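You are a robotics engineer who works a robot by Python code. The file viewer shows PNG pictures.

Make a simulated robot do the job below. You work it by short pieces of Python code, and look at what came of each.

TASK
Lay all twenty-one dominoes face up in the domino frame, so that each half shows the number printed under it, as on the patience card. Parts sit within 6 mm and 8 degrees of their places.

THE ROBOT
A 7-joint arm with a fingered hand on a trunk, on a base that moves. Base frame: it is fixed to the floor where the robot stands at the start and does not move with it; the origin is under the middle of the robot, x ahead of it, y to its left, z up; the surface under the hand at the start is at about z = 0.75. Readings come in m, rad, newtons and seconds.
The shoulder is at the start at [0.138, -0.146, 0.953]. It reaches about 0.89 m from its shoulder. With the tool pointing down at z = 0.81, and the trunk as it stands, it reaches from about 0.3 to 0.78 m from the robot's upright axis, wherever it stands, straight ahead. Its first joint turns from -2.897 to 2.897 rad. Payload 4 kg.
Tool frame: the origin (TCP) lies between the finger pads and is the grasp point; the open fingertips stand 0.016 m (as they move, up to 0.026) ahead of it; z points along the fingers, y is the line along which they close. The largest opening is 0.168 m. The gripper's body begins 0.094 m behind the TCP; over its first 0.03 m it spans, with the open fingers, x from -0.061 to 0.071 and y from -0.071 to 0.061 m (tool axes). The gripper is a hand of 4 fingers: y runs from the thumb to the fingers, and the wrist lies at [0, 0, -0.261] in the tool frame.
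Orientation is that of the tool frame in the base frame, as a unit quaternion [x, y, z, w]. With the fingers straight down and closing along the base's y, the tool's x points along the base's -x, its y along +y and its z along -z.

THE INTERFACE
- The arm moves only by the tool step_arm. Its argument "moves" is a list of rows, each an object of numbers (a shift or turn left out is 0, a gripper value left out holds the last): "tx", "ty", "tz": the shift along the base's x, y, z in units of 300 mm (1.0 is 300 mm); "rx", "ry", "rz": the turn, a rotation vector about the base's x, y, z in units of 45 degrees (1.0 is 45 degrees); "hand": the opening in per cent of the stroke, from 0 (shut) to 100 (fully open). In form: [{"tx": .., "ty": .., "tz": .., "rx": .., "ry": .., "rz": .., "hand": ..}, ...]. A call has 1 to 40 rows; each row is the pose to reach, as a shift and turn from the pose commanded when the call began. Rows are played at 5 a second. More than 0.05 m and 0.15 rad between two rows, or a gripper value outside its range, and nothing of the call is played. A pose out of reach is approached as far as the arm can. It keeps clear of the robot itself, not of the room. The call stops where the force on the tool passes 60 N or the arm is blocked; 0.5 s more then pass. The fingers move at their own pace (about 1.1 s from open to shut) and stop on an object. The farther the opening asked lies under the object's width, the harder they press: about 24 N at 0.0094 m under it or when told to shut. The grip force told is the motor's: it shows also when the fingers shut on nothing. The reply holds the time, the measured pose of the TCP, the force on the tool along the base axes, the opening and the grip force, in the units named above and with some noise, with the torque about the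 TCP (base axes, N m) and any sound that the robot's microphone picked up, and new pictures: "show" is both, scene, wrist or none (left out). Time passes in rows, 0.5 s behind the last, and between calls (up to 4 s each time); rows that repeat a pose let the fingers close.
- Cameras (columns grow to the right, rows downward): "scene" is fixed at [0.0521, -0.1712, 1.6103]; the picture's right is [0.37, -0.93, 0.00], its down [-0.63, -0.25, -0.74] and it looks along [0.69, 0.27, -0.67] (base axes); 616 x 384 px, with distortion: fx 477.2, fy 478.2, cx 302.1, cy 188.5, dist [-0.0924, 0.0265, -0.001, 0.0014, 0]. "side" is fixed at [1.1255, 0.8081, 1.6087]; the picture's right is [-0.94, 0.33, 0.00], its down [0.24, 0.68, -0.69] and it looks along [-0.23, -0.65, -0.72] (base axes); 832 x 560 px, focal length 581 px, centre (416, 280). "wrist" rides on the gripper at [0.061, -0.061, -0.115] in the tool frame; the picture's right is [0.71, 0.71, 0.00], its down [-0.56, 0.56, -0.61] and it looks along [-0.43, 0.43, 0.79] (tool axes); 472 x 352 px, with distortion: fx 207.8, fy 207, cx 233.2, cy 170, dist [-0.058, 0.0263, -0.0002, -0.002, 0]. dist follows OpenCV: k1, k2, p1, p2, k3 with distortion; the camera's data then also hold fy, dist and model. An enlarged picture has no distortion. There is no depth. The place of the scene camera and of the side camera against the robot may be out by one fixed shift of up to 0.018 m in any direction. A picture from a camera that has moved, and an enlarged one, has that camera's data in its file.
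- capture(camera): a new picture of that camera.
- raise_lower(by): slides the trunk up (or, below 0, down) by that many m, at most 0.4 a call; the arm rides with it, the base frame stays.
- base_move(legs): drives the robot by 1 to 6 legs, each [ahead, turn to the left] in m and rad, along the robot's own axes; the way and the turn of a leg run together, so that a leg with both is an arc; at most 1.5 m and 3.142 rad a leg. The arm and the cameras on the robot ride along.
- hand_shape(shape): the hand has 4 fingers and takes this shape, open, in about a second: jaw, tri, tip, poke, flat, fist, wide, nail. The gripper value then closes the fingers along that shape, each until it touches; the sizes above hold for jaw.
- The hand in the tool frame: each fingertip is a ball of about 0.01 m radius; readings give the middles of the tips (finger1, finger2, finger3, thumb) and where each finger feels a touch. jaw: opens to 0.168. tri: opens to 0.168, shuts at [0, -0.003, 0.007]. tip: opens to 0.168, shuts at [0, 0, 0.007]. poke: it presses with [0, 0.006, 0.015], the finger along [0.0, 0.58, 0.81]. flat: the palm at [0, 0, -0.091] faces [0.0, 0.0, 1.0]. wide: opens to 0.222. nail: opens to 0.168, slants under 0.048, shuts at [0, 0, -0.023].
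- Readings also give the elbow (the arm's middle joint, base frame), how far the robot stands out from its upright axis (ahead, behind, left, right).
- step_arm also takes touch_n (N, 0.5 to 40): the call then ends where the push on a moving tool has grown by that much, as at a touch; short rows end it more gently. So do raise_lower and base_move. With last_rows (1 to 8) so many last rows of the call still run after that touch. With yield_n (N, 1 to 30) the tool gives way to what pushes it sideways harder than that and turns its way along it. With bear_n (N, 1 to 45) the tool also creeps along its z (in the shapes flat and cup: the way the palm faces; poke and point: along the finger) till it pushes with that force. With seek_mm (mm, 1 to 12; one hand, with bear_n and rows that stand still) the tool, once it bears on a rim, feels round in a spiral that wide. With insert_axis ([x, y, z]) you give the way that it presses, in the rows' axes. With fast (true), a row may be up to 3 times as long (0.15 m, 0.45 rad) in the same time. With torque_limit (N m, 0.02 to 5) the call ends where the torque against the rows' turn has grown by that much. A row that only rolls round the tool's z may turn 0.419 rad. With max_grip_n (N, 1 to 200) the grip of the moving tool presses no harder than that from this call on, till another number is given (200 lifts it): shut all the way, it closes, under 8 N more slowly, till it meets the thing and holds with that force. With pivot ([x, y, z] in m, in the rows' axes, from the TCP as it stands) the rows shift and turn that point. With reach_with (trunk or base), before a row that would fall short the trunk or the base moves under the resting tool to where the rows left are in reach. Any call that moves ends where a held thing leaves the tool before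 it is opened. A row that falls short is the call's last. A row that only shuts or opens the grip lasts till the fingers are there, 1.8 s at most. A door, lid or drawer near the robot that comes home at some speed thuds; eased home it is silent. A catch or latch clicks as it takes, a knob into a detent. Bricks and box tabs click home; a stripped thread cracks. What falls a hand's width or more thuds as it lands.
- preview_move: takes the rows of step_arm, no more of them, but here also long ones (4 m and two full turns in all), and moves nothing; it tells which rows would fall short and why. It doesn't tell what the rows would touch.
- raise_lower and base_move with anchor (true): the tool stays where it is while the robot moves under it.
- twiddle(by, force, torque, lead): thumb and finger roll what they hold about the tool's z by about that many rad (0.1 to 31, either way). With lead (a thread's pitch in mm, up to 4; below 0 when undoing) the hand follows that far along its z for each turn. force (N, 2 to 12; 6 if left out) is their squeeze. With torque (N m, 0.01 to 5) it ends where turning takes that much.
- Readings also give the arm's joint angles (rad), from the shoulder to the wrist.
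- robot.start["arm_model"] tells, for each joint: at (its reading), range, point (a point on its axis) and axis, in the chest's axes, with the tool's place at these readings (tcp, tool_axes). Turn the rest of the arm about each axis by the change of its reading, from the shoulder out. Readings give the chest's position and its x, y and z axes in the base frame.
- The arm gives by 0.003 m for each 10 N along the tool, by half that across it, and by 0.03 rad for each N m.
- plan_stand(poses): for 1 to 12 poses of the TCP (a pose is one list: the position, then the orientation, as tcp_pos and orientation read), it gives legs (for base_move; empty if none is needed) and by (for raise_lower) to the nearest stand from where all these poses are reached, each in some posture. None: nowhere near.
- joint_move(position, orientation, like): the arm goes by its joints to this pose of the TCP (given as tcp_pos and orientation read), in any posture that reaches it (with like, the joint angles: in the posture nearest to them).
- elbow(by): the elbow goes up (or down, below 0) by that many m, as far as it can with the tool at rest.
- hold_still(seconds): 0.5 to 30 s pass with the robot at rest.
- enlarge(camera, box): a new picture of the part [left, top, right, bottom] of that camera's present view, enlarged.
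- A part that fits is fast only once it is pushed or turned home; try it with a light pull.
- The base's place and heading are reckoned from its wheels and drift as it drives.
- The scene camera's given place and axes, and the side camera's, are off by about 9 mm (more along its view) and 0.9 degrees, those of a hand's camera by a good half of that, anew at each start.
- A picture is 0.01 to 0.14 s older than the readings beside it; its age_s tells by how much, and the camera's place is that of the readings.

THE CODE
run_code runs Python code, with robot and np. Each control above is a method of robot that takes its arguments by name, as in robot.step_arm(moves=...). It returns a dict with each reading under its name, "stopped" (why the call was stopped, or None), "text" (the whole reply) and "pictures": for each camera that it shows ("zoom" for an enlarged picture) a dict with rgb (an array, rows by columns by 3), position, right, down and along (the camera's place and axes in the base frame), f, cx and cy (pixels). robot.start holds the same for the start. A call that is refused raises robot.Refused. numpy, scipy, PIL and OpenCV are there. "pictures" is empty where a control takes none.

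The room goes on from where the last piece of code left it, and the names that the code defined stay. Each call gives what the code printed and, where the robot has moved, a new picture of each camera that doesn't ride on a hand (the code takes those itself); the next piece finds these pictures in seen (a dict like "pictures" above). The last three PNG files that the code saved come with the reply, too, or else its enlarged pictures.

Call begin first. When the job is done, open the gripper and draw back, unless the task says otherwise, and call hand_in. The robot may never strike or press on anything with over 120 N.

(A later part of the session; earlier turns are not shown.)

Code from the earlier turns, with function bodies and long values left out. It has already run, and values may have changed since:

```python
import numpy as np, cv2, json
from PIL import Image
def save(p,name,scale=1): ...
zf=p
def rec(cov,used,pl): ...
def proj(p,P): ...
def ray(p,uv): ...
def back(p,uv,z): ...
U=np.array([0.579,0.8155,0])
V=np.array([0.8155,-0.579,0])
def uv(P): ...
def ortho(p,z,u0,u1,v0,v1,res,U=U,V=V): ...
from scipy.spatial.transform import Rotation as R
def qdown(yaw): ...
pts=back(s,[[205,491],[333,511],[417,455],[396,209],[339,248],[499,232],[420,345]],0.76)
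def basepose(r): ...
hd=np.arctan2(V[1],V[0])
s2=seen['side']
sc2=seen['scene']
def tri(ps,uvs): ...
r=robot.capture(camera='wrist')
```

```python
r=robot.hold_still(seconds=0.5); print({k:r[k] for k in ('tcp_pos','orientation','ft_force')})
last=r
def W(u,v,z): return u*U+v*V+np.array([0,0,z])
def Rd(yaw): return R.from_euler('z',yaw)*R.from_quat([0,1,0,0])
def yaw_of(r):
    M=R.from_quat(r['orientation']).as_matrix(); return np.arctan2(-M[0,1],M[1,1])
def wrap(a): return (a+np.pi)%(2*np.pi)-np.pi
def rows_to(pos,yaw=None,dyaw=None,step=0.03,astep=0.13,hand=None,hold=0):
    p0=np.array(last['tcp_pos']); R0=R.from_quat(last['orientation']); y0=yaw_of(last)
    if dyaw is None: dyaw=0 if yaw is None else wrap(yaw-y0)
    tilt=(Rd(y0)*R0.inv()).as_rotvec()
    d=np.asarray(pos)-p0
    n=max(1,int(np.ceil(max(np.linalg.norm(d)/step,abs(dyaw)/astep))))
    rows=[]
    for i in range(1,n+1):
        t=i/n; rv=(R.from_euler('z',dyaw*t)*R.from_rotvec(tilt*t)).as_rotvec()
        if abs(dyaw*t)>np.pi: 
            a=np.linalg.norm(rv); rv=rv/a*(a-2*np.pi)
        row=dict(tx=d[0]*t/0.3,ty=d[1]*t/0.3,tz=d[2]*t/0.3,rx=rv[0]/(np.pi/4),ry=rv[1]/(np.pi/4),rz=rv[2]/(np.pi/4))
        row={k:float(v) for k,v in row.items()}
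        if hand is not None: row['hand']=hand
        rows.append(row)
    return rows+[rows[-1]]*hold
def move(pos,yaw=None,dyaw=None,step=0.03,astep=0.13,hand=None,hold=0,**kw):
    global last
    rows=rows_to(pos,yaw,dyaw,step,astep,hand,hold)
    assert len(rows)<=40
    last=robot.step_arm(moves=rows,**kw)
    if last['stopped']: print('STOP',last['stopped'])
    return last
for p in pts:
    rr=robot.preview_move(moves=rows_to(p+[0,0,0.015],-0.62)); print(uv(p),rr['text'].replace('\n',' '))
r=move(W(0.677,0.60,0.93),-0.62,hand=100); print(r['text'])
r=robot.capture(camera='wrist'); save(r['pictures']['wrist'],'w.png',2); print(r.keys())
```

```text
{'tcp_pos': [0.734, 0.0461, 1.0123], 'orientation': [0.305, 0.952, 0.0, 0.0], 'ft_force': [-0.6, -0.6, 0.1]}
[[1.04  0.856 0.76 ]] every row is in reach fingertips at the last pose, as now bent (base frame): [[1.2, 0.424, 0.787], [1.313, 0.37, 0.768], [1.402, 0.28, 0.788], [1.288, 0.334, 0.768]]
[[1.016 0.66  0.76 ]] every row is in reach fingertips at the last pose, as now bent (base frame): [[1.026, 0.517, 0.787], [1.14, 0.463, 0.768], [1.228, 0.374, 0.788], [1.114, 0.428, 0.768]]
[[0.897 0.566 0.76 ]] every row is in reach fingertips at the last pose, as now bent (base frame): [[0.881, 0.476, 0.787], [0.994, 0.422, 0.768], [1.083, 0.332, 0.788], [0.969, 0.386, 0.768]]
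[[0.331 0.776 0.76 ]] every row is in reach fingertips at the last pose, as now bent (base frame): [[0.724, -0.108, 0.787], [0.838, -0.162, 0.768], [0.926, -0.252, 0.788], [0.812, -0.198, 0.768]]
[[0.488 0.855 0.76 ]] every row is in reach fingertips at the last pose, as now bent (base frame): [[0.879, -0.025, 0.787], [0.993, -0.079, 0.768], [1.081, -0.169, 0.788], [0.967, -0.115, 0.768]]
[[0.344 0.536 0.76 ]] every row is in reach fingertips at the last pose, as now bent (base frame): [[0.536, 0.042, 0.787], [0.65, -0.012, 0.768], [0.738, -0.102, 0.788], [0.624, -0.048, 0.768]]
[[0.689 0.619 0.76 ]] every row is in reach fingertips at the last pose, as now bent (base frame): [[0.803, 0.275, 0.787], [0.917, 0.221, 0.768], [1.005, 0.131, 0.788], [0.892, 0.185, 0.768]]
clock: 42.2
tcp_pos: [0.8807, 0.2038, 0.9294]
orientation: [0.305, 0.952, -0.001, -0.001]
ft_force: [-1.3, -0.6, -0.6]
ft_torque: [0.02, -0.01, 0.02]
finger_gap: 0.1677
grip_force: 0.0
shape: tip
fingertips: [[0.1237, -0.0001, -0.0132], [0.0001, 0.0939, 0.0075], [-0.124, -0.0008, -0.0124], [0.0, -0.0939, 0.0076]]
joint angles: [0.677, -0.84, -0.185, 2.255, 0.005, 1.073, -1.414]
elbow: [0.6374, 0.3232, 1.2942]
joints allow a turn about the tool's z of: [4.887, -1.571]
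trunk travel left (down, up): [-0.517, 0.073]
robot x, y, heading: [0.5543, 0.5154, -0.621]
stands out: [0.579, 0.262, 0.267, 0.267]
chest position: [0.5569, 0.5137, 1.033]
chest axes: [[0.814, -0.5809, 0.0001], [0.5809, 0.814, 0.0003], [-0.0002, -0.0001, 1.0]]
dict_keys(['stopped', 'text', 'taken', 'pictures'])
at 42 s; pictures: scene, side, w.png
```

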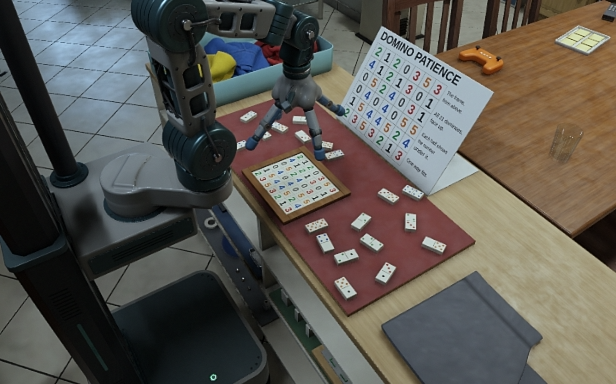

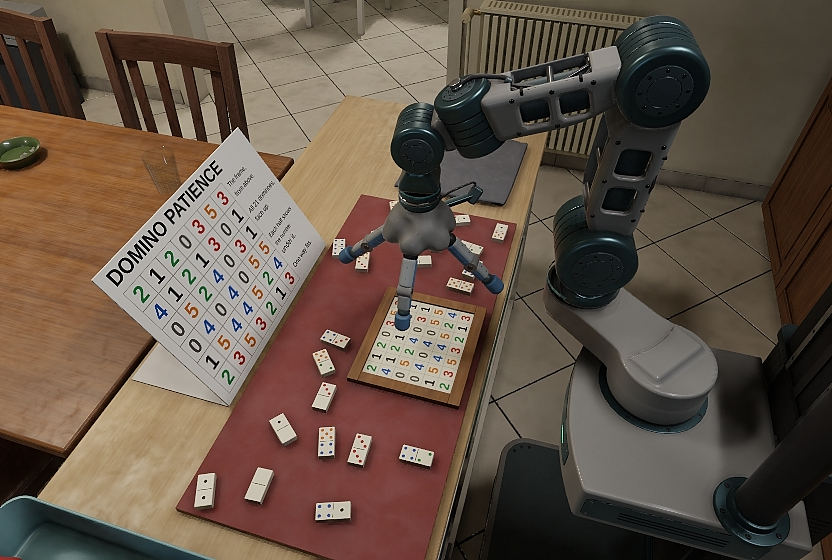

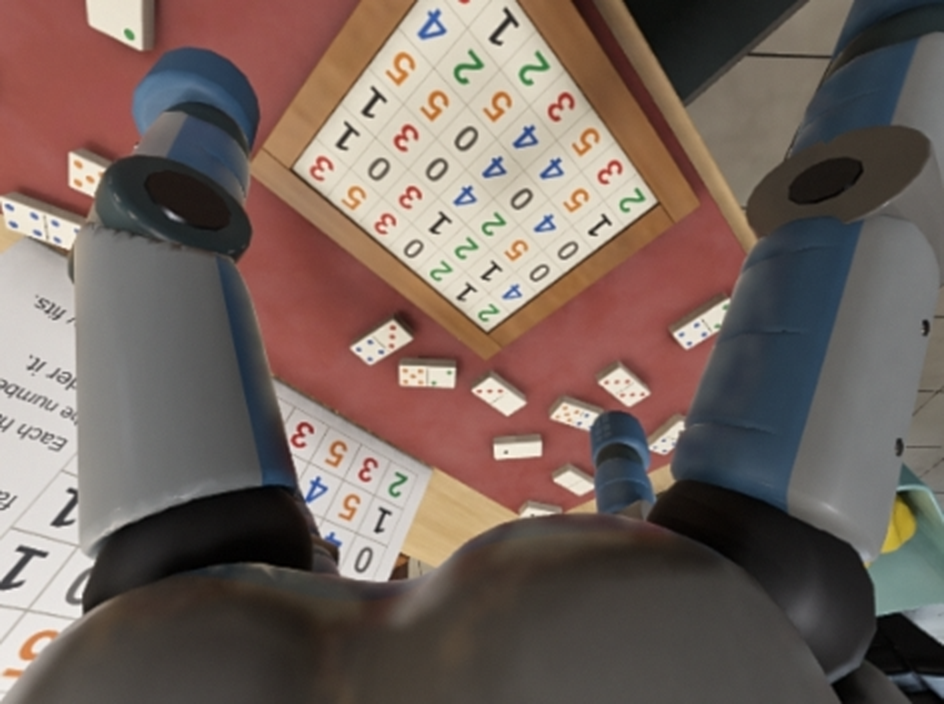

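```python
cal=[]
def snap(box=None):
    if box is None: p=robot.capture(camera='wrist')['pictures']['wrist']
    else: p=robot.enlarge(camera='wrist',box=[int(x) for x in box])['pictures']['zoom']
    p=dict(p); p['tcp']=np.array(last['tcp_pos']); p['q']=np.array(last['orientation']); p['joints']=last['joint angles']; p['chest']=last['chest position']
    return p
def settle(t=0.5):
    global last
    last=robot.hold_still(seconds=t); return last
FC=W(0.677,0.62,0.757)
def boxaround(P,half):
    p=snap(); c=proj(p,P); hw=half*472/352
    c[0]=np.clip(c[0],hw,472-hw); c[1]=np.clip(c[1],half,352-half)
    return p,[c[0]-hw,c[1]-half,c[0]+hw,c[1]+half]
ims=[]
for (u,v,z,psi) in [(0.64,0.58,0.93,0),(0.677,0.62,0.83,0),(0.66,0.60,0.87,-0.8),(0.677,0.62,0.83,-1.57),(0.70,0.59,0.93,-1.57),(0.69,0.62,0.87,-2.3),(0.677,0.62,0.83,-3.14),(0.70,0.64,0.93,-3.14),(0.677,0.62,0.85,-4.0)]:
    move(W(u,v,z),hd+psi); settle()
    p,b=boxaround(FC,105); z_=snap(b); cal.append((p,z_)); ims.append(z_['rgb'])
    print(last['tcp_pos'],last['orientation'],last['joint angles'],z_['f'],z_['cx'],z_['cy'],z_['rgb'].shape)
Image.fromarray(np.vstack([np.hstack(ims[i*3:i*3+3]) for i in range(3)]).astype(np.uint8)).save('a.png')
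```

```text
[0.8425, 0.1852, 0.9313] [0.305, 0.952, 0.0, 0.0] [0.771, -0.829, -0.23, 2.295, 0.0, 1.079, -1.513] 334.6 235.7 249.3 (351, 472, 3)
[0.9003, 0.1944, 0.8295] [0.305, 0.952, 0.0, 0.0] [0.648, -0.792, 0.112, 2.346, 0.0, 0.684, -1.426] 334.5 233.1 260.9 (351, 472, 3)
[0.8712, 0.1906, 0.8694] [0.648, 0.762, 0.002, 0.003] [0.602, -0.654, -0.106, 2.416, -0.003, 0.829, -0.726] 334.2 207.4 255.7 (351, 472, 3)
[0.8971, 0.1918, 0.829] [0.889, 0.458, -0.001, -0.002] [0.459, -0.499, 0.047, 2.424, 0.0, 0.674, 0.04] 334.5 231.4 259.3 (351, 472, 3)
[0.8877, 0.2311, 0.9309] [0.889, 0.458, -0.001, -0.002] [0.412, -0.538, -0.316, 2.372, -0.002, 1.091, 0.127] 334.5 229.8 266.0 (351, 472, 3)
[0.9043, 0.2035, 0.8696] [0.994, 0.113, 0.0, 0.003] [0.311, -0.314, -0.112, 2.421, 0.003, 0.831, 0.726] 334.5 234.8 269.3 (351, 472, 3)
[0.897, 0.1939, 0.8303] [0.954, -0.301, 0.001, 0.003] [0.225, -0.119, -0.002, 2.48, 0.003, 0.661, 1.456] 334.6 235.7 259.3 (351, 472, 3)
[0.9274, 0.1985, 0.9296] [0.953, -0.304, -0.001, -0.001] [0.159, -0.105, -0.166, 2.238, -0.003, 1.072, 1.518] 334.5 234.0 275.9 (351, 472, 3)
[0.8969, 0.1933, 0.85] [0.739, -0.674, 0.004, -0.003] [0.094, 0.115, -0.065, 2.459, -0.009, 0.742, 2.227] 334.5 237.3 274.2 (351, 472, 3)
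at 60 s; pictures: scene, side, a.png
```

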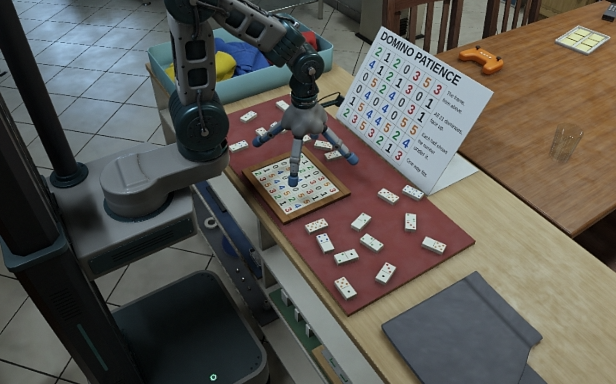

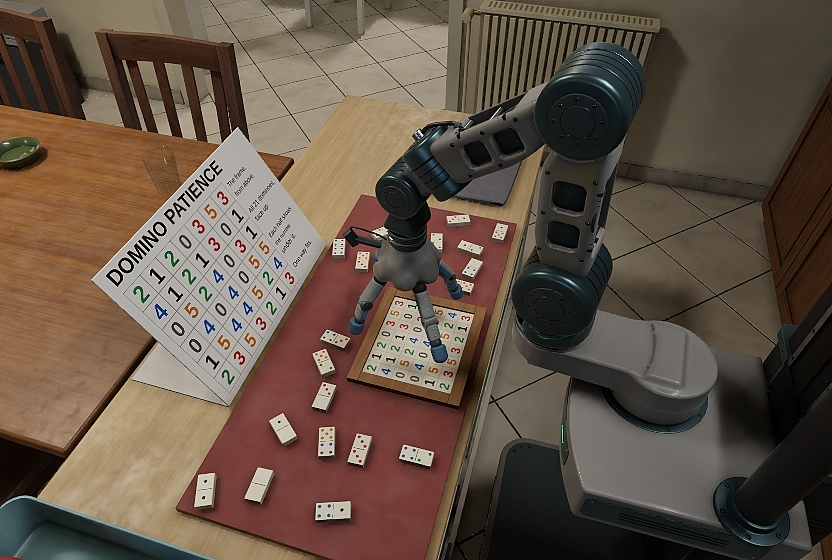

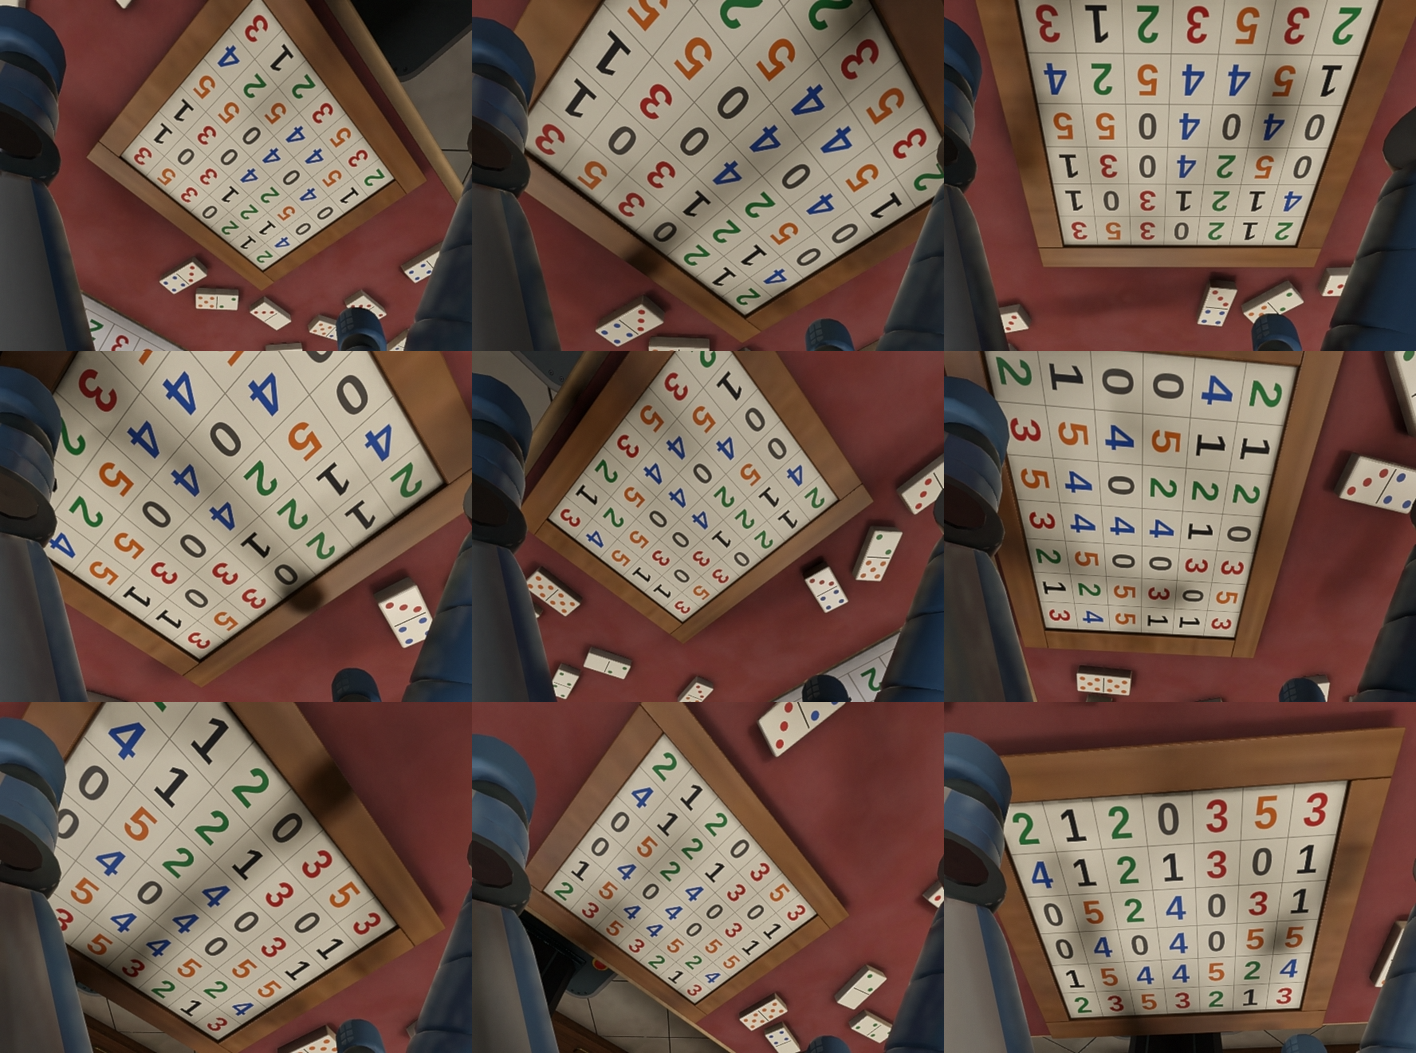

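```python
S=60; M0=60  # px per cell, margin
def rect(img,H): # H: cell coords -> image px
    A=np.array([[1/S,0,-M0/S],[0,1/S,-M0/S],[0,0,1]])
    return cv2.warpPerspective(np.asarray(img).astype(np.uint8),H@A,(7*S+2*M0,6*S+2*M0),flags=cv2.INTER_CUBIC|cv2.WARP_INVERSE_MAP)
def happ(H,P):
    P=np.asarray(P,float); q=np.c_[P,np.ones(len(P))]@H.T; return q[:,:2]/q[:,2:]
def refine_lines(img,H,w=7,it=3):
    for k in range(it):
        g=cv2.cvtColor(rect(img,H),cv2.COLOR_RGB2GRAY).astype(float); src=[];dst=[]
        for i in range(1,7):
            for j in range(1,6):
                x=M0+i*S;y=M0+j*S; o=[]
                for prof in (g[y-12:y+13,x-w:x+w+1].mean(0),g[y-w:y+w+1,x-12:x+13].mean(1)):
                    prof=prof-np.linspace(prof[0],prof[-1],len(prof)); m=np.argmin(prof)
                    if m<2 or m>2*w-2 or prof[m]>-5: break
                    ww=np.clip(-prof[m-2:m+3],0,None); o.append((ww*np.arange(m-2,m+3)).sum()/ww.sum()-w)
                if len(o)==2 and g[y-5:y+6,x-5:x+6].mean()>90:
                    src.append([i,j]); dst.append([i+o[0]/S,j+o[1]/S])
        src=np.array(src,float); px=happ(H,dst)
        H,mk=cv2.findHomography(src,px,cv2.RANSAC,0.8); mk=mk.ravel()>0
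    return H,src[mk],px[mk],np.abs(happ(H,src[mk])-px[mk]).mean()
# cell coords: x = column (0..7), y = row (0..6)
H0=cv2.getPerspectiveTransform(np.float32([[7,0],[7,6],[0,6],[0,0]]),np.float32([[318,87],[634,156],[536,478],[184,390]]))
Hs,src_s,px_s,e=refine_lines(zf['rgb'],H0); print(len(src_s),e)
T=rect(zf['rgb'],Hs)
sift=cv2.SIFT_create()
F0=dict(c=W(0.677,0.62,0.757),yaw=hd,p=0.0265)
def cell2w(F,xy,dz=0):
    xy=np.atleast_2d(xy); f=np.array([np.cos(F['yaw']),np.sin(F['yaw']),0]); l=np.array([-f[1],f[0],0])
    return F['c']-(xy[:,:1]-3.5)*F['p']*l-(xy[:,1:]-3)*F['p']*f+np.array([0,0,dz])
cor=np.array([[0,0],[7,0],[7,6],[0,6]],float)
mask=np.zeros(T.shape[:2],np.uint8); mask[M0+5:-M0-5,M0+5:-M0-5]=255
kT,dT=sift.detectAndCompute(cv2.cvtColor(T,cv2.COLOR_RGB2GRAY),mask)
def findgrid(p,F):
    H=cv2.getPerspectiveTransform(np.float32(cor),np.float32(proj(p,cell2w(F,cor))))
    I=rect(p['rgb'],H); k,d=sift.detectAndCompute(cv2.cvtColor(I,cv2.COLOR_RGB2GRAY),None)
    mm=[m for ms in cv2.BFMatcher().knnMatch(dT,d,k=8) for m in ms if m.distance<220 and np.linalg.norm(np.subtract(kT[m.queryIdx].pt,k[m.trainIdx].pt))<60]
    a=np.float32([kT[m.queryIdx].pt for m in mm]); b=np.float32([k[m.trainIdx].pt for m in mm])
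    A,mk=cv2.estimateAffine2D(a,b,ransacReprojThreshold=4); mk=mk.ravel()>0
    H=cv2.findHomography((a[mk]-M0)/S,happ(H,(b[mk]-M0)/S),cv2.RANSAC,2)[0]
    return refine_lines(p['rgb'],H)
obs=[];ims=[T]
for p,z_ in cal:
    H,a,b,e=findgrid(z_,F0); print(len(a),round(e,3)); obs.append((z_,a,b)); ims.append(rect(z_['rgb'],H))
Image.fromarray(np.vstack([np.hstack(ims[:3]),np.hstack(ims[7:10])])).save('a.png')
```

```text
30 0.019000218323213858
30 0.019
29 0.012
30 0.038
26 0.013
30 0.015
30 0.022
24 0.011
30 0.106
27 0.046
at 60 s; pictures: a.png
```

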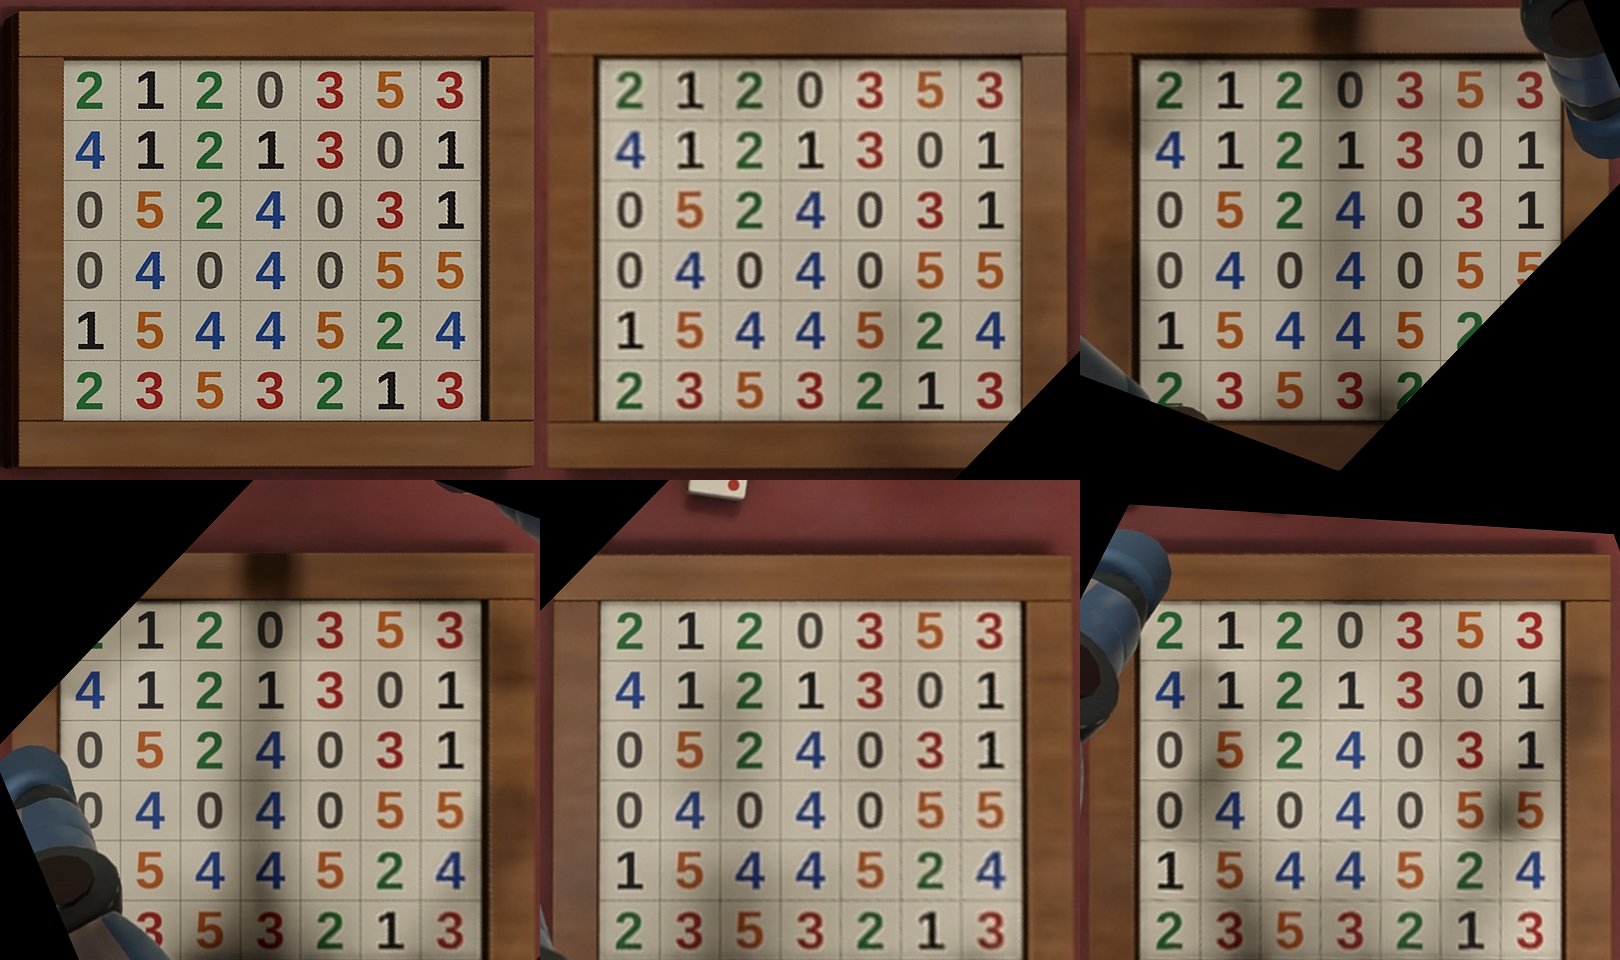

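```python
from scipy.optimize import least_squares
def fix(p,he):
    q=dict(p); Mx=np.stack([p['right'],p['down'],p['along']],1)
    Uu,_,Vt=np.linalg.svd(Mx); Mx=Uu@Vt
    q['position']=p['position']+Mx@he[:3]; M2=Mx@R.from_rotvec(he[3:6]).as_matrix()
    q['right'],q['down'],q['along']=M2.T
    return q
def unpack(x): return x[:6],dict(c=x[6:9],yaw=x[9],p=x[10])
def res(x):
    he,F=unpack(x)
    return np.concatenate([(proj(fix(p,he),cell2w(F,a))-b).ravel() for p,a,b in obs])
x0=np.r_[np.zeros(6),F0['c'],F0['yaw'],0.0265]
so=least_squares(res,x0,x_scale=0.001); HE,F=unpack(so.x); print(np.round(HE,5),F,uv(F['c']),np.sqrt((so.fun**2).mean()))
for p,a,b in obs:
    d=back(fix(p,HE),b,F['c'][2])-cell2w(F,a); print(np.round(d.mean(0)*1000,2),np.round(d.std(0)*1000,2))
```

```text
[-5.0000e-05  4.1387e-01 -5.1687e-01 -2.2500e-03 -2.4350e-02  4.9880e-02] {'c': array([0.88463613, 0.20528479, 1.42931664]), 'yaw': np.float64(-0.689156632637184), 'p': np.float64(0.026458268854483814)} [[0.68  0.603 1.429]] 8.272769694628202
[4.   3.88 0.  ] [0.26 0.4  0.  ]
[3.92 6.69 0.  ] [0.4  0.54 0.  ]
[-2.86 -0.28  0.  ] [0.35 0.3  0.  ]
[-3.14 -1.57  0.  ] [0.64 0.54 0.  ]
[-4.25 -2.69  0.  ] [0.16 0.12 0.  ]
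[-12.96   4.07   0.  ] [0.24 0.35 0.  ]
[ 7.76 -5.32  0.  ] [0.22 0.29 0.  ]
[  7.31 -10.06   0.  ] [0.19 0.17 0.  ]
[ 3.32 -1.35  0.  ] [0.56 0.6  0.  ]
at 60 s; pictures: none, as the robot has not moved
```

```python
def res2(x): return np.r_[res(x),x[:3]/0.005*0.5]
so=least_squares(res2,x0,x_scale=0.001,method='lm'); HE,F=unpack(so.x); print(np.round(HE,5),F,uv(F['c']),np.sqrt((so.fun**2).mean()))
def pnp(p,a,b,F):
    K=np.array([[p['f'],0,p['cx']],[0,p['f'],p['cy']],[0,0,1]])
    P=cell2w(F,a)
    def rr(h): return (proj(fix(p,h),P)-b).ravel()
    s_=least_squares(rr,np.zeros(6),method='lm'); return s_.x,np.sqrt((s_.fun**2).mean())
for p,a,b in obs:
    d=back(fix(p,HE),b,F['c'][2])-cell2w(F,a); h,e=pnp(p,a,b,F)
    Rt=R.from_quat(p['q']).as_matrix()
    print(np.round(d.mean(0)*1000,2),np.round(h*1000,1),round(e,2),np.round(Rt.T@(p['position']-p['tcp']),4),np.round(Rt.T@p['along'],3),p['chest'])
```

```text
[-3.0000e-05  2.1494e-01 -2.5775e-01 -3.3700e-03 -2.4410e-02  5.5160e-02] {'c': array([0.88535011, 0.20482843, 1.10818323]), 'yaw': np.float64(-0.6939907683612238), 'p': np.float64(0.025715092388098777)} [[0.68  0.603 1.108]] 8.502993156718107
[3.36 4.95 0.  ] [   9.4   97.    -2.  -867.1  -57.2   59. ] 304.74 [ 0.0603 -0.0627 -0.1166] [-0.433  0.436  0.789] [0.5571, 0.5138, 1.033]
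[4.01 6.68 0.  ] [-3.800e+00  1.200e+00  8.900e+00 -7.000e+00 -1.975e+03  2.521e+03] 0.02 [ 0.06   -0.0628 -0.1148] [-0.435  0.435  0.788] [0.5572, 0.5138, 1.033]
[-1.51 -0.45  0.  ] [ 2.4000e+00 -4.4900e+01  7.5000e+01  1.7100e+01  1.9118e+03 -2.4176e+03] 0.06 [ 0.0599 -0.0631 -0.1162] [-0.435  0.432  0.79 ] [0.5571, 0.5138, 1.033]
[-4.44 -0.96  0.  ] [ 7.1000e+00  4.4000e+00  1.4900e+01 -1.5000e+00  1.8934e+03 -2.4322e+03] 0.04 [ 0.0609 -0.0625 -0.1169] [-0.437  0.433  0.788] [0.5572, 0.5138, 1.0331]
[-5.19 -1.9   0.  ] [ -13.1  102.3    1.1 -829.7  486.   766.5] 641.91 [ 0.0591 -0.0607 -0.1153] [-0.435  0.435  0.789] [0.5571, 0.5139, 1.0331]
[-12.21   2.87   0.  ] [   12.5   -48.6    74.4   -19.4 -1977.2  2520.1] 0.04 [ 0.0589 -0.0606 -0.1168] [-0.432  0.433  0.791] [0.5572, 0.5138, 1.0331]
[ 7.43 -6.62  0.  ] [   -7.5     8.7    17.5    21.1  1898.7 -2426.9] 0.02 [ 0.0611 -0.0595 -0.115 ] [-0.436  0.432  0.79 ] [0.5571, 0.5138, 1.0329]
[ 6.11 -9.03  0.  ] [-3.6500e+01  1.0050e+02 -2.1000e+00 -7.0800e+01  1.0464e+03  2.3715e+03] 468.95 [ 0.0605 -0.0601 -0.1152] [-0.435  0.433  0.79 ] [0.5572, 0.5138, 1.0329]
[ 4.87 -1.25  0.  ] [    6.3   -14.9    51.      8.9 -1957.9  2536.7] 0.08 [ 0.061  -0.059  -0.1161] [-0.434  0.436  0.788] [0.5572, 0.5138, 1.0328]
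at 60 s; pictures: none, as the robot has not moved
```

```python
np.set_printoptions(suppress=True,linewidth=160)
for p,a,b in obs:
    h,e=pnp(p,a,b,F0); q=fix(p,h)
    M1=np.stack([p['right'],p['down'],p['along']],1)
    print(np.round(p['tcp'],4),np.round((q['position']-p['position'])*1000,1),np.round(M1@h[3:]*1000,1),np.round(h*1000,1),round(e,2))
print(cal[1][0]['position'],cal[1][1]['position'],cal[1][1]['tcp'])
```

```text
[0.8425 0.1852 0.9313] [ 20.6 -21.8 -12.2] [ 4.6 -4.6 15.4] [-25.    5.7  19.9  -5.3  12.4  -9.8] 0.02
[0.9003 0.1944 0.8295] [ 19.8 -20.2 -11.9] [ 6.8 -2.8 15.6] [-23.2   5.4  19.4  -3.9  14.5  -8.5] 0.02
[0.8712 0.1906 0.8694] [ 18.2 -21.2 -11.7] [ 1.5 -8.3 17.2] [-6.5 14.2 26.  -5.8 15.4 -9.8] 0.06
[0.8971 0.1918 0.829 ] [ 16.6 -20.8 -12.9] [-2.6 -8.1 17.2] [13.  10.5 24.4 -3.9 16.5 -9. ] 0.04
[0.8877 0.2311 0.9309] [ 14.6 -19.6 -11.2] [-3.7 -8.4 16. ] [11.2 10.4 22.1 -5.1 15.9 -7.9] 0.03
[0.9043 0.2035 0.8696] [ 16.4 -17.8 -11.9] [-6.5 -2.6 14.9] [23.2 -2.3 13.4 -4.1 13.7 -8.3] 0.04
[0.897  0.1939 0.8303] [ -4.9  -1.1 -11.5] [-6.2  3.7 16.4] [ 0.2 -3.1 12.1 -4.6 14.5 -9.6] 0.02
[0.9274 0.1985 0.9296] [ -3.    2.2 -11.2] [-12.6   4.5  16.7] [-2.6 -4.8 10.4 -6.6 19.5 -5.9] 0.18
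[0.8969 0.1933 0.85  ] [ -0.2  -1.3 -13. ] [-1.2  6.6 13.8] [ 1.2 -8.5  9.9 -4.4 12.5 -7.8] 0.08
[0.815  0.1782 0.9443] [0.815  0.1782 0.9443] [0.9003 0.1944 0.8295]
at 60 s; pictures: none, as the robot has not moved
```

```python
def fixshift(p,H):
    best=[]
    for dx in (-1,0,1):
        for dy in (-1,0,1):
            H2=H@np.array([[1,0,dx],[0,1,dy],[0,0,1.]])
            I=rect(p['rgb'],H2).astype(float)[M0:-M0,M0:-M0]; Tt=T.astype(float)[M0:-M0,M0:-M0]
            I=I-cv2.GaussianBlur(I,(0,0),12); Tt=Tt-cv2.GaussianBlur(Tt,(0,0),12)
            best.append(((I*Tt).sum()/np.sqrt((I*I).sum()*(Tt*Tt).sum()),dx,dy,H2))
    b=max(best,key=lambda t:t[0]); print(b[:3]); return b[3]
obs=[]
for p,z_ in cal:
    H,a,b,e=findgrid(z_,F0); H,a,b,e=refine_lines(z_['rgb'],fixshift(z_,H)); obs.append((z_,a,b))
so=least_squares(res2,x0,x_scale=0.001,method='lm'); HE,F=unpack(so.x); print(np.round(HE,5),F,uv(F['c']),np.sqrt((so.fun**2).mean()))
for p,a,b in obs:
    d=back(fix(p,HE),b,F['c'][2])-cell2w(F,a); h,e=pnp(p,a,b,F)
    print(np.round(d.mean(0)*1000,2),np.round(h*1000,1),round(e,2))
```

```text
(np.float64(0.9000692318754305), 0, 0)
(np.float64(0.838064172931012), 0, 0)
(np.float64(0.8619731617378688), 0, 0)
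(np.float64(0.7918360098716306), 0, 0)
(np.float64(0.8940396122149817), 0, 0)
(np.float64(0.9090216945096907), 0, 0)
(np.float64(0.8455591767184949), 0, 1)
(np.float64(0.8874669371918253), 0, 1)
(np.float64(0.910317311971312), 0, 1)
[ 0.001   -0.02309  0.02849 -0.00038 -0.00387 -0.00135] {'c': array([0.87849755, 0.21245141, 0.72683887]), 'yaw': np.float64(-0.6328783165756666), 'p': np.float64(0.027145605636842086)} [[0.682 0.593 0.727]] 0.9612095829935058
[-0.56 -0.22  0.  ] [ -1.4 -23.8  26.6  -5.3   2.8   2.4] 0.02
[ 0.55 -0.44  0.  ] [ -0.4 -24.5  28.9  -3.9   5.    3.7] 0.02
[-0.1 -0.1  0. ] [ -1.5 -24.2  27.5  -5.9   5.8   2.3] 0.06
[-0.33  0.38  0.  ] [ -1.3 -24.   30.5  -4.    7.1   3.3] 0.04
[0.13 0.28 0.  ] [ -2.6 -23.4  25.6  -5.1   6.4   4.3] 0.03
[-0.06 -0.18  0.  ] [ -1.3 -24.   27.9  -4.2   4.1   3.9] 0.04
[ 1.15 -0.17  0.  ] [ -1.5 -23.2  29.3  -4.8   5.1   2.6] 0.02
[0.24 0.17 0.  ] [ -1.8 -23.2  24.6  -4.3   5.2   3.5] 0.02
[-1.71  0.57  0.  ] [ -1.8 -25.7  28.7  -4.9   4.2   4.5] 0.03
at 60 s; pictures: none, as the robot has not moved
```

```python
c=F['c'].copy()
move([c[0],c[1],0.82],dyaw=hd-np.pi/2-(hd-4.0),hand=20)
move([c[0],c[1],0.80],hd-np.pi/2,hand=20,hold=2)
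print(last['text'])
r=move([c[0],c[1],0.765],step=0.002,touch_n=2.5); print(r['text'])
r=settle(1); print(r['text'])
p=snap([130,60,350,224]); save(p,'w.png',2)
```

```text
clock: 64.7
tcp_pos: [0.8787, 0.2126, 0.7973]
orientation: [0.889, 0.458, 0.003, 0.0]
ft_force: [-0.1, 0.0, 0.7]
mean force: [0.43, -0.38, -0.85]
ft_torque: [-0.02, -0.02, 0.0]
finger_gap: 0.0329
grip_force: 0.1
shape: tip
fingertips: [[0.1237, -0.0001, -0.0132], [-0.0008, 0.0257, 0.0061], [-0.124, -0.0008, -0.0124], [-0.0007, -0.0254, 0.0073]]
joint angles: [0.661, -0.833, 0.134, 2.471, -0.005, 0.532, 0.173]
elbow: [0.7179, 0.2889, 1.287]
joints allow a turn about the tool's z of: [2.967, -3.142]
trunk travel left (down, up): [-0.517, 0.073]
robot x, y, heading: [0.5543, 0.5154, -0.621]
stands out: [0.51, 0.262, 0.267, 0.267]
chest position: [0.5575, 0.5131, 1.0326]
chest axes: [[0.8139, -0.5809, 0.0001], [0.5809, 0.8139, -0.0003], [0.0001, 0.0003, 1.0]]
STOP stopped in row 7: the force on the tool changed by as much as was asked; the commanded pose now lies on the row's line, as far along as the tool got
clock: 66.6
tcp_pos: [0.879, 0.2115, 0.7895]
orientation: [0.889, 0.458, 0.003, 0.0]
ft_force: [0.0, -0.2, 0.5]
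ft_torque: [0.04, 0.01, -0.02]
finger_gap: 0.0339
grip_force: 0.0
shape: tip
fingertips: [[0.1237, -0.0001, -0.0132], [-0.0008, 0.0257, 0.0061], [-0.124, -0.0008, -0.0124], [-0.0007, -0.0254, 0.0073]]
touch: [-, -, -, [-0.0047, -0.0263, 0.0185]]
joint angles: [0.777, -0.991, 0.213, 2.412, -0.005, 0.513, 0.215]
elbow: [0.72, 0.2771, 1.2832]
joints allow a turn about the tool's z of: [2.967, -3.142]
trunk travel left (down, up): [-0.517, 0.073]
robot x, y, heading: [0.5543, 0.5154, -0.621]
stands out: [0.511, 0.262, 0.267, 0.267]
chest position: [0.5576, 0.5134, 1.0324]
chest axes: [[0.8139, -0.581, 0.0], [0.581, 0.8139, 0.0], [0.0, 0.0, 1.0]]
stopped in row 7: the force on the tool changed by as much as was asked; the commanded pose now lies on the row's line, as far along as the tool got
clock: 67.6
tcp_pos: [0.879, 0.2115, 0.7895]
orientation: [0.889, 0.458, 0.003, 0.0]
ft_force: [0.7, 0.3, 0.1]
mean force: [0.04, -0.15, -0.06]
ft_torque: [0.01, 0.02, 0.0]
finger_gap: 0.0339
grip_force: 0.0
shape: tip
fingertips: [[0.1237, -0.0001, -0.0132], [-0.0008, 0.0257, 0.0061], [-0.124, -0.0008, -0.0124], [-0.0007, -0.0254, 0.0073]]
touch: [-, -, -, [-0.0056, -0.0266, 0.0183]]
joint angles: [0.777, -0.991, 0.213, 2.412, -0.005, 0.513, 0.215]
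elbow: [0.72, 0.2771, 1.2832]
trunk travel left (down, up): [-0.517, 0.073]
robot x, y, heading: [0.5543, 0.5154, -0.621]
stands out: [0.511, 0.262, 0.267, 0.267]
chest position: [0.5576, 0.5134, 1.0325]
chest axes: [[0.8139, -0.581, 0.0], [0.581, 0.8139, 0.0], [0.0, 0.0, 1.0]]
at 68 s; pictures: scene, side, w.png
```

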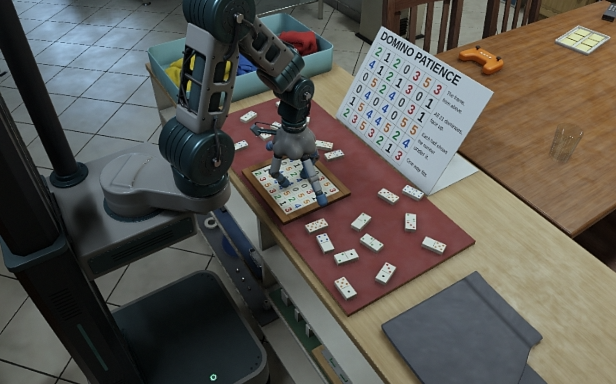

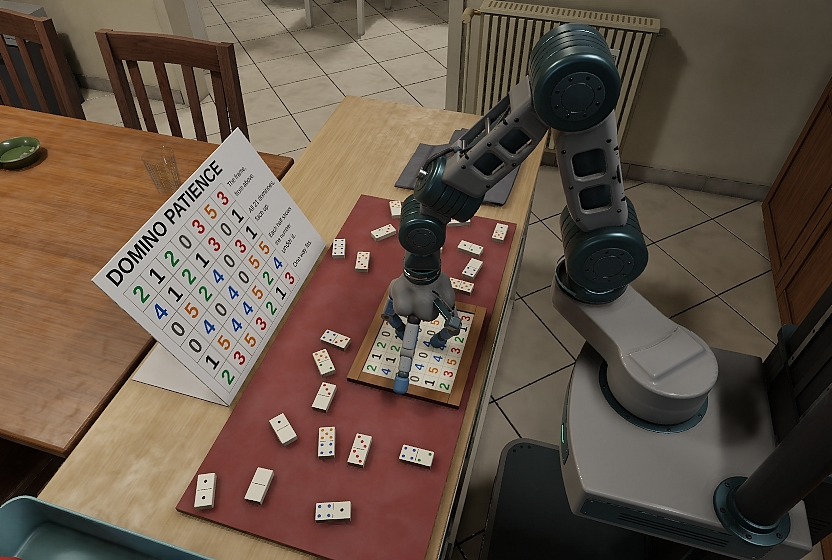

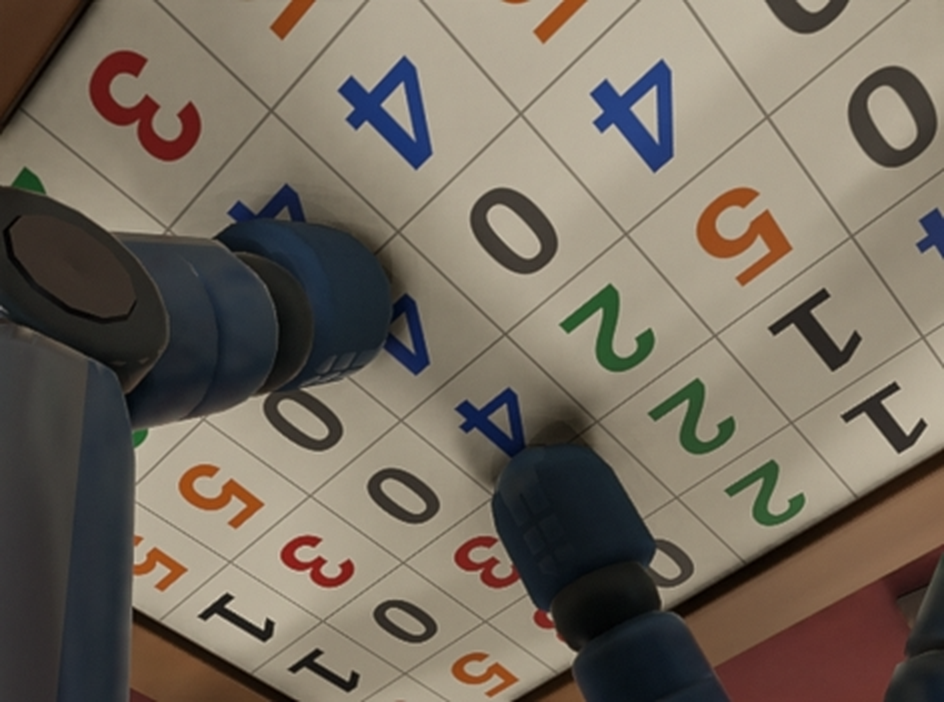

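```python
touchpic=p
F['c'][2]=0.772; HE=np.zeros(6); F0=dict(c=np.array([0.8785,0.2125,0.765]),yaw=-0.633,p=0.027)
FC=F0['c']
move([c[0],c[1],0.86],hand=100)
def tiltto(rv):
    global last
    rv=np.array(rv)/(np.pi/4); last=robot.step_arm(moves=[dict(rx=float(rv[0]*t),ry=float(rv[1]*t),rz=0) for t in (0.33,0.66,1)])
ims=[]
for (u,v,z,psi,tl) in [(0.75,0.52,0.90,-1.57,None),(0.63,0.53,0.88,-1.57,0.3*V),(0.74,0.66,0.90,-1.57,-0.3*V),(0.68,0.56,1.0,-1.57,0.3*U),(0.72,0.66,0.88,-3.14,0.3*U),(0.78,0.68,0.95,-3.14,None),(0.68,0.54,0.88,-3.14,-0.3*U),(0.60,0.50,0.90,0,None),(0.68,0.59,0.81,0,None),(0.68,0.59,0.81,-1.57,None),(0.68,0.59,0.81,-3.14,None)]:
    dy=psi-(wrap(yaw_of(last)-hd+2.0)-2.0)
    move(W(u,v,z),dyaw=dy)
    if tl is not None: tiltto(tl)
    settle()
    p,b=boxaround(FC,105); z_=snap(b); cal.append((p,z_)); ims.append(z_['rgb'])
    print(np.round(1000*(np.array(last['tcp_pos'])-W(u,v,z)),1),last['orientation'],last['joint angles'])
    if tl is not None: tiltto(-tl)
ims.append(ims[-1])
Image.fromarray(np.vstack([np.hstack(ims[i*3:i*3+3]) for i in range(4)]).astype(np.uint8)).save('a.png')
```

```text
[-0.4  0.6  0.8] [0.888, 0.459, -0.002, 0.0] [0.777, -1.377, -0.257, 2.438, 0.0, 0.962, 0.599]
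[ 0.1 -0.6 -0.9] [0.877, 0.455, 0.136, -0.071] [1.299, -1.072, 0.024, 2.309, -0.45, 0.831, 0.098]
[1.9 2.  0.2] [0.878, 0.454, -0.134, 0.066] [0.621, -1.248, 0.272, 1.899, 0.541, 1.093, 0.155]
[-0.2 -0.2 -0.1] [0.878, 0.454, -0.068, -0.134] [0.757, -0.777, -0.01, 1.888, -0.695, 1.562, 0.71]
[-1.  -0.7 -0.6] [0.943, -0.298, -0.143, -0.045] [0.717, -0.904, 0.442, 1.705, -0.19, 1.286, 1.925]
[-0.5  0.9  0.5] [0.953, -0.303, -0.001, 0.001] [0.735, -1.159, 0.22, 1.723, 0.002, 1.199, 1.988]
[ 0.8 -0.7 -1.9] [0.942, -0.3, 0.142, 0.041] [1.26, -1.77, -0.19, 2.517, 0.161, 0.545, 1.976]
[-0.9 -0.1 -0.6] [0.307, 0.952, 0.002, 0.002] [1.353, -1.433, -0.164, 2.354, -0.009, 0.953, -1.478]
[0.9 1.3 0.8] [0.303, 0.953, 0.0, -0.001] [1.138, -1.433, 0.286, 2.178, 0.002, 0.681, -1.279]
[-1.5 -0.   0.2] [0.888, 0.461, 0.0, 0.0] [1.182, -1.473, 0.323, 2.154, 0.0, 0.665, 0.286]
[ 1.5 -1.1  0. ] [0.953, -0.304, 0.002, -0.001] [1.143, -1.435, 0.305, 2.178, 0.0, 0.654, 1.861]
at 109 s; pictures: scene, side, a.png
```

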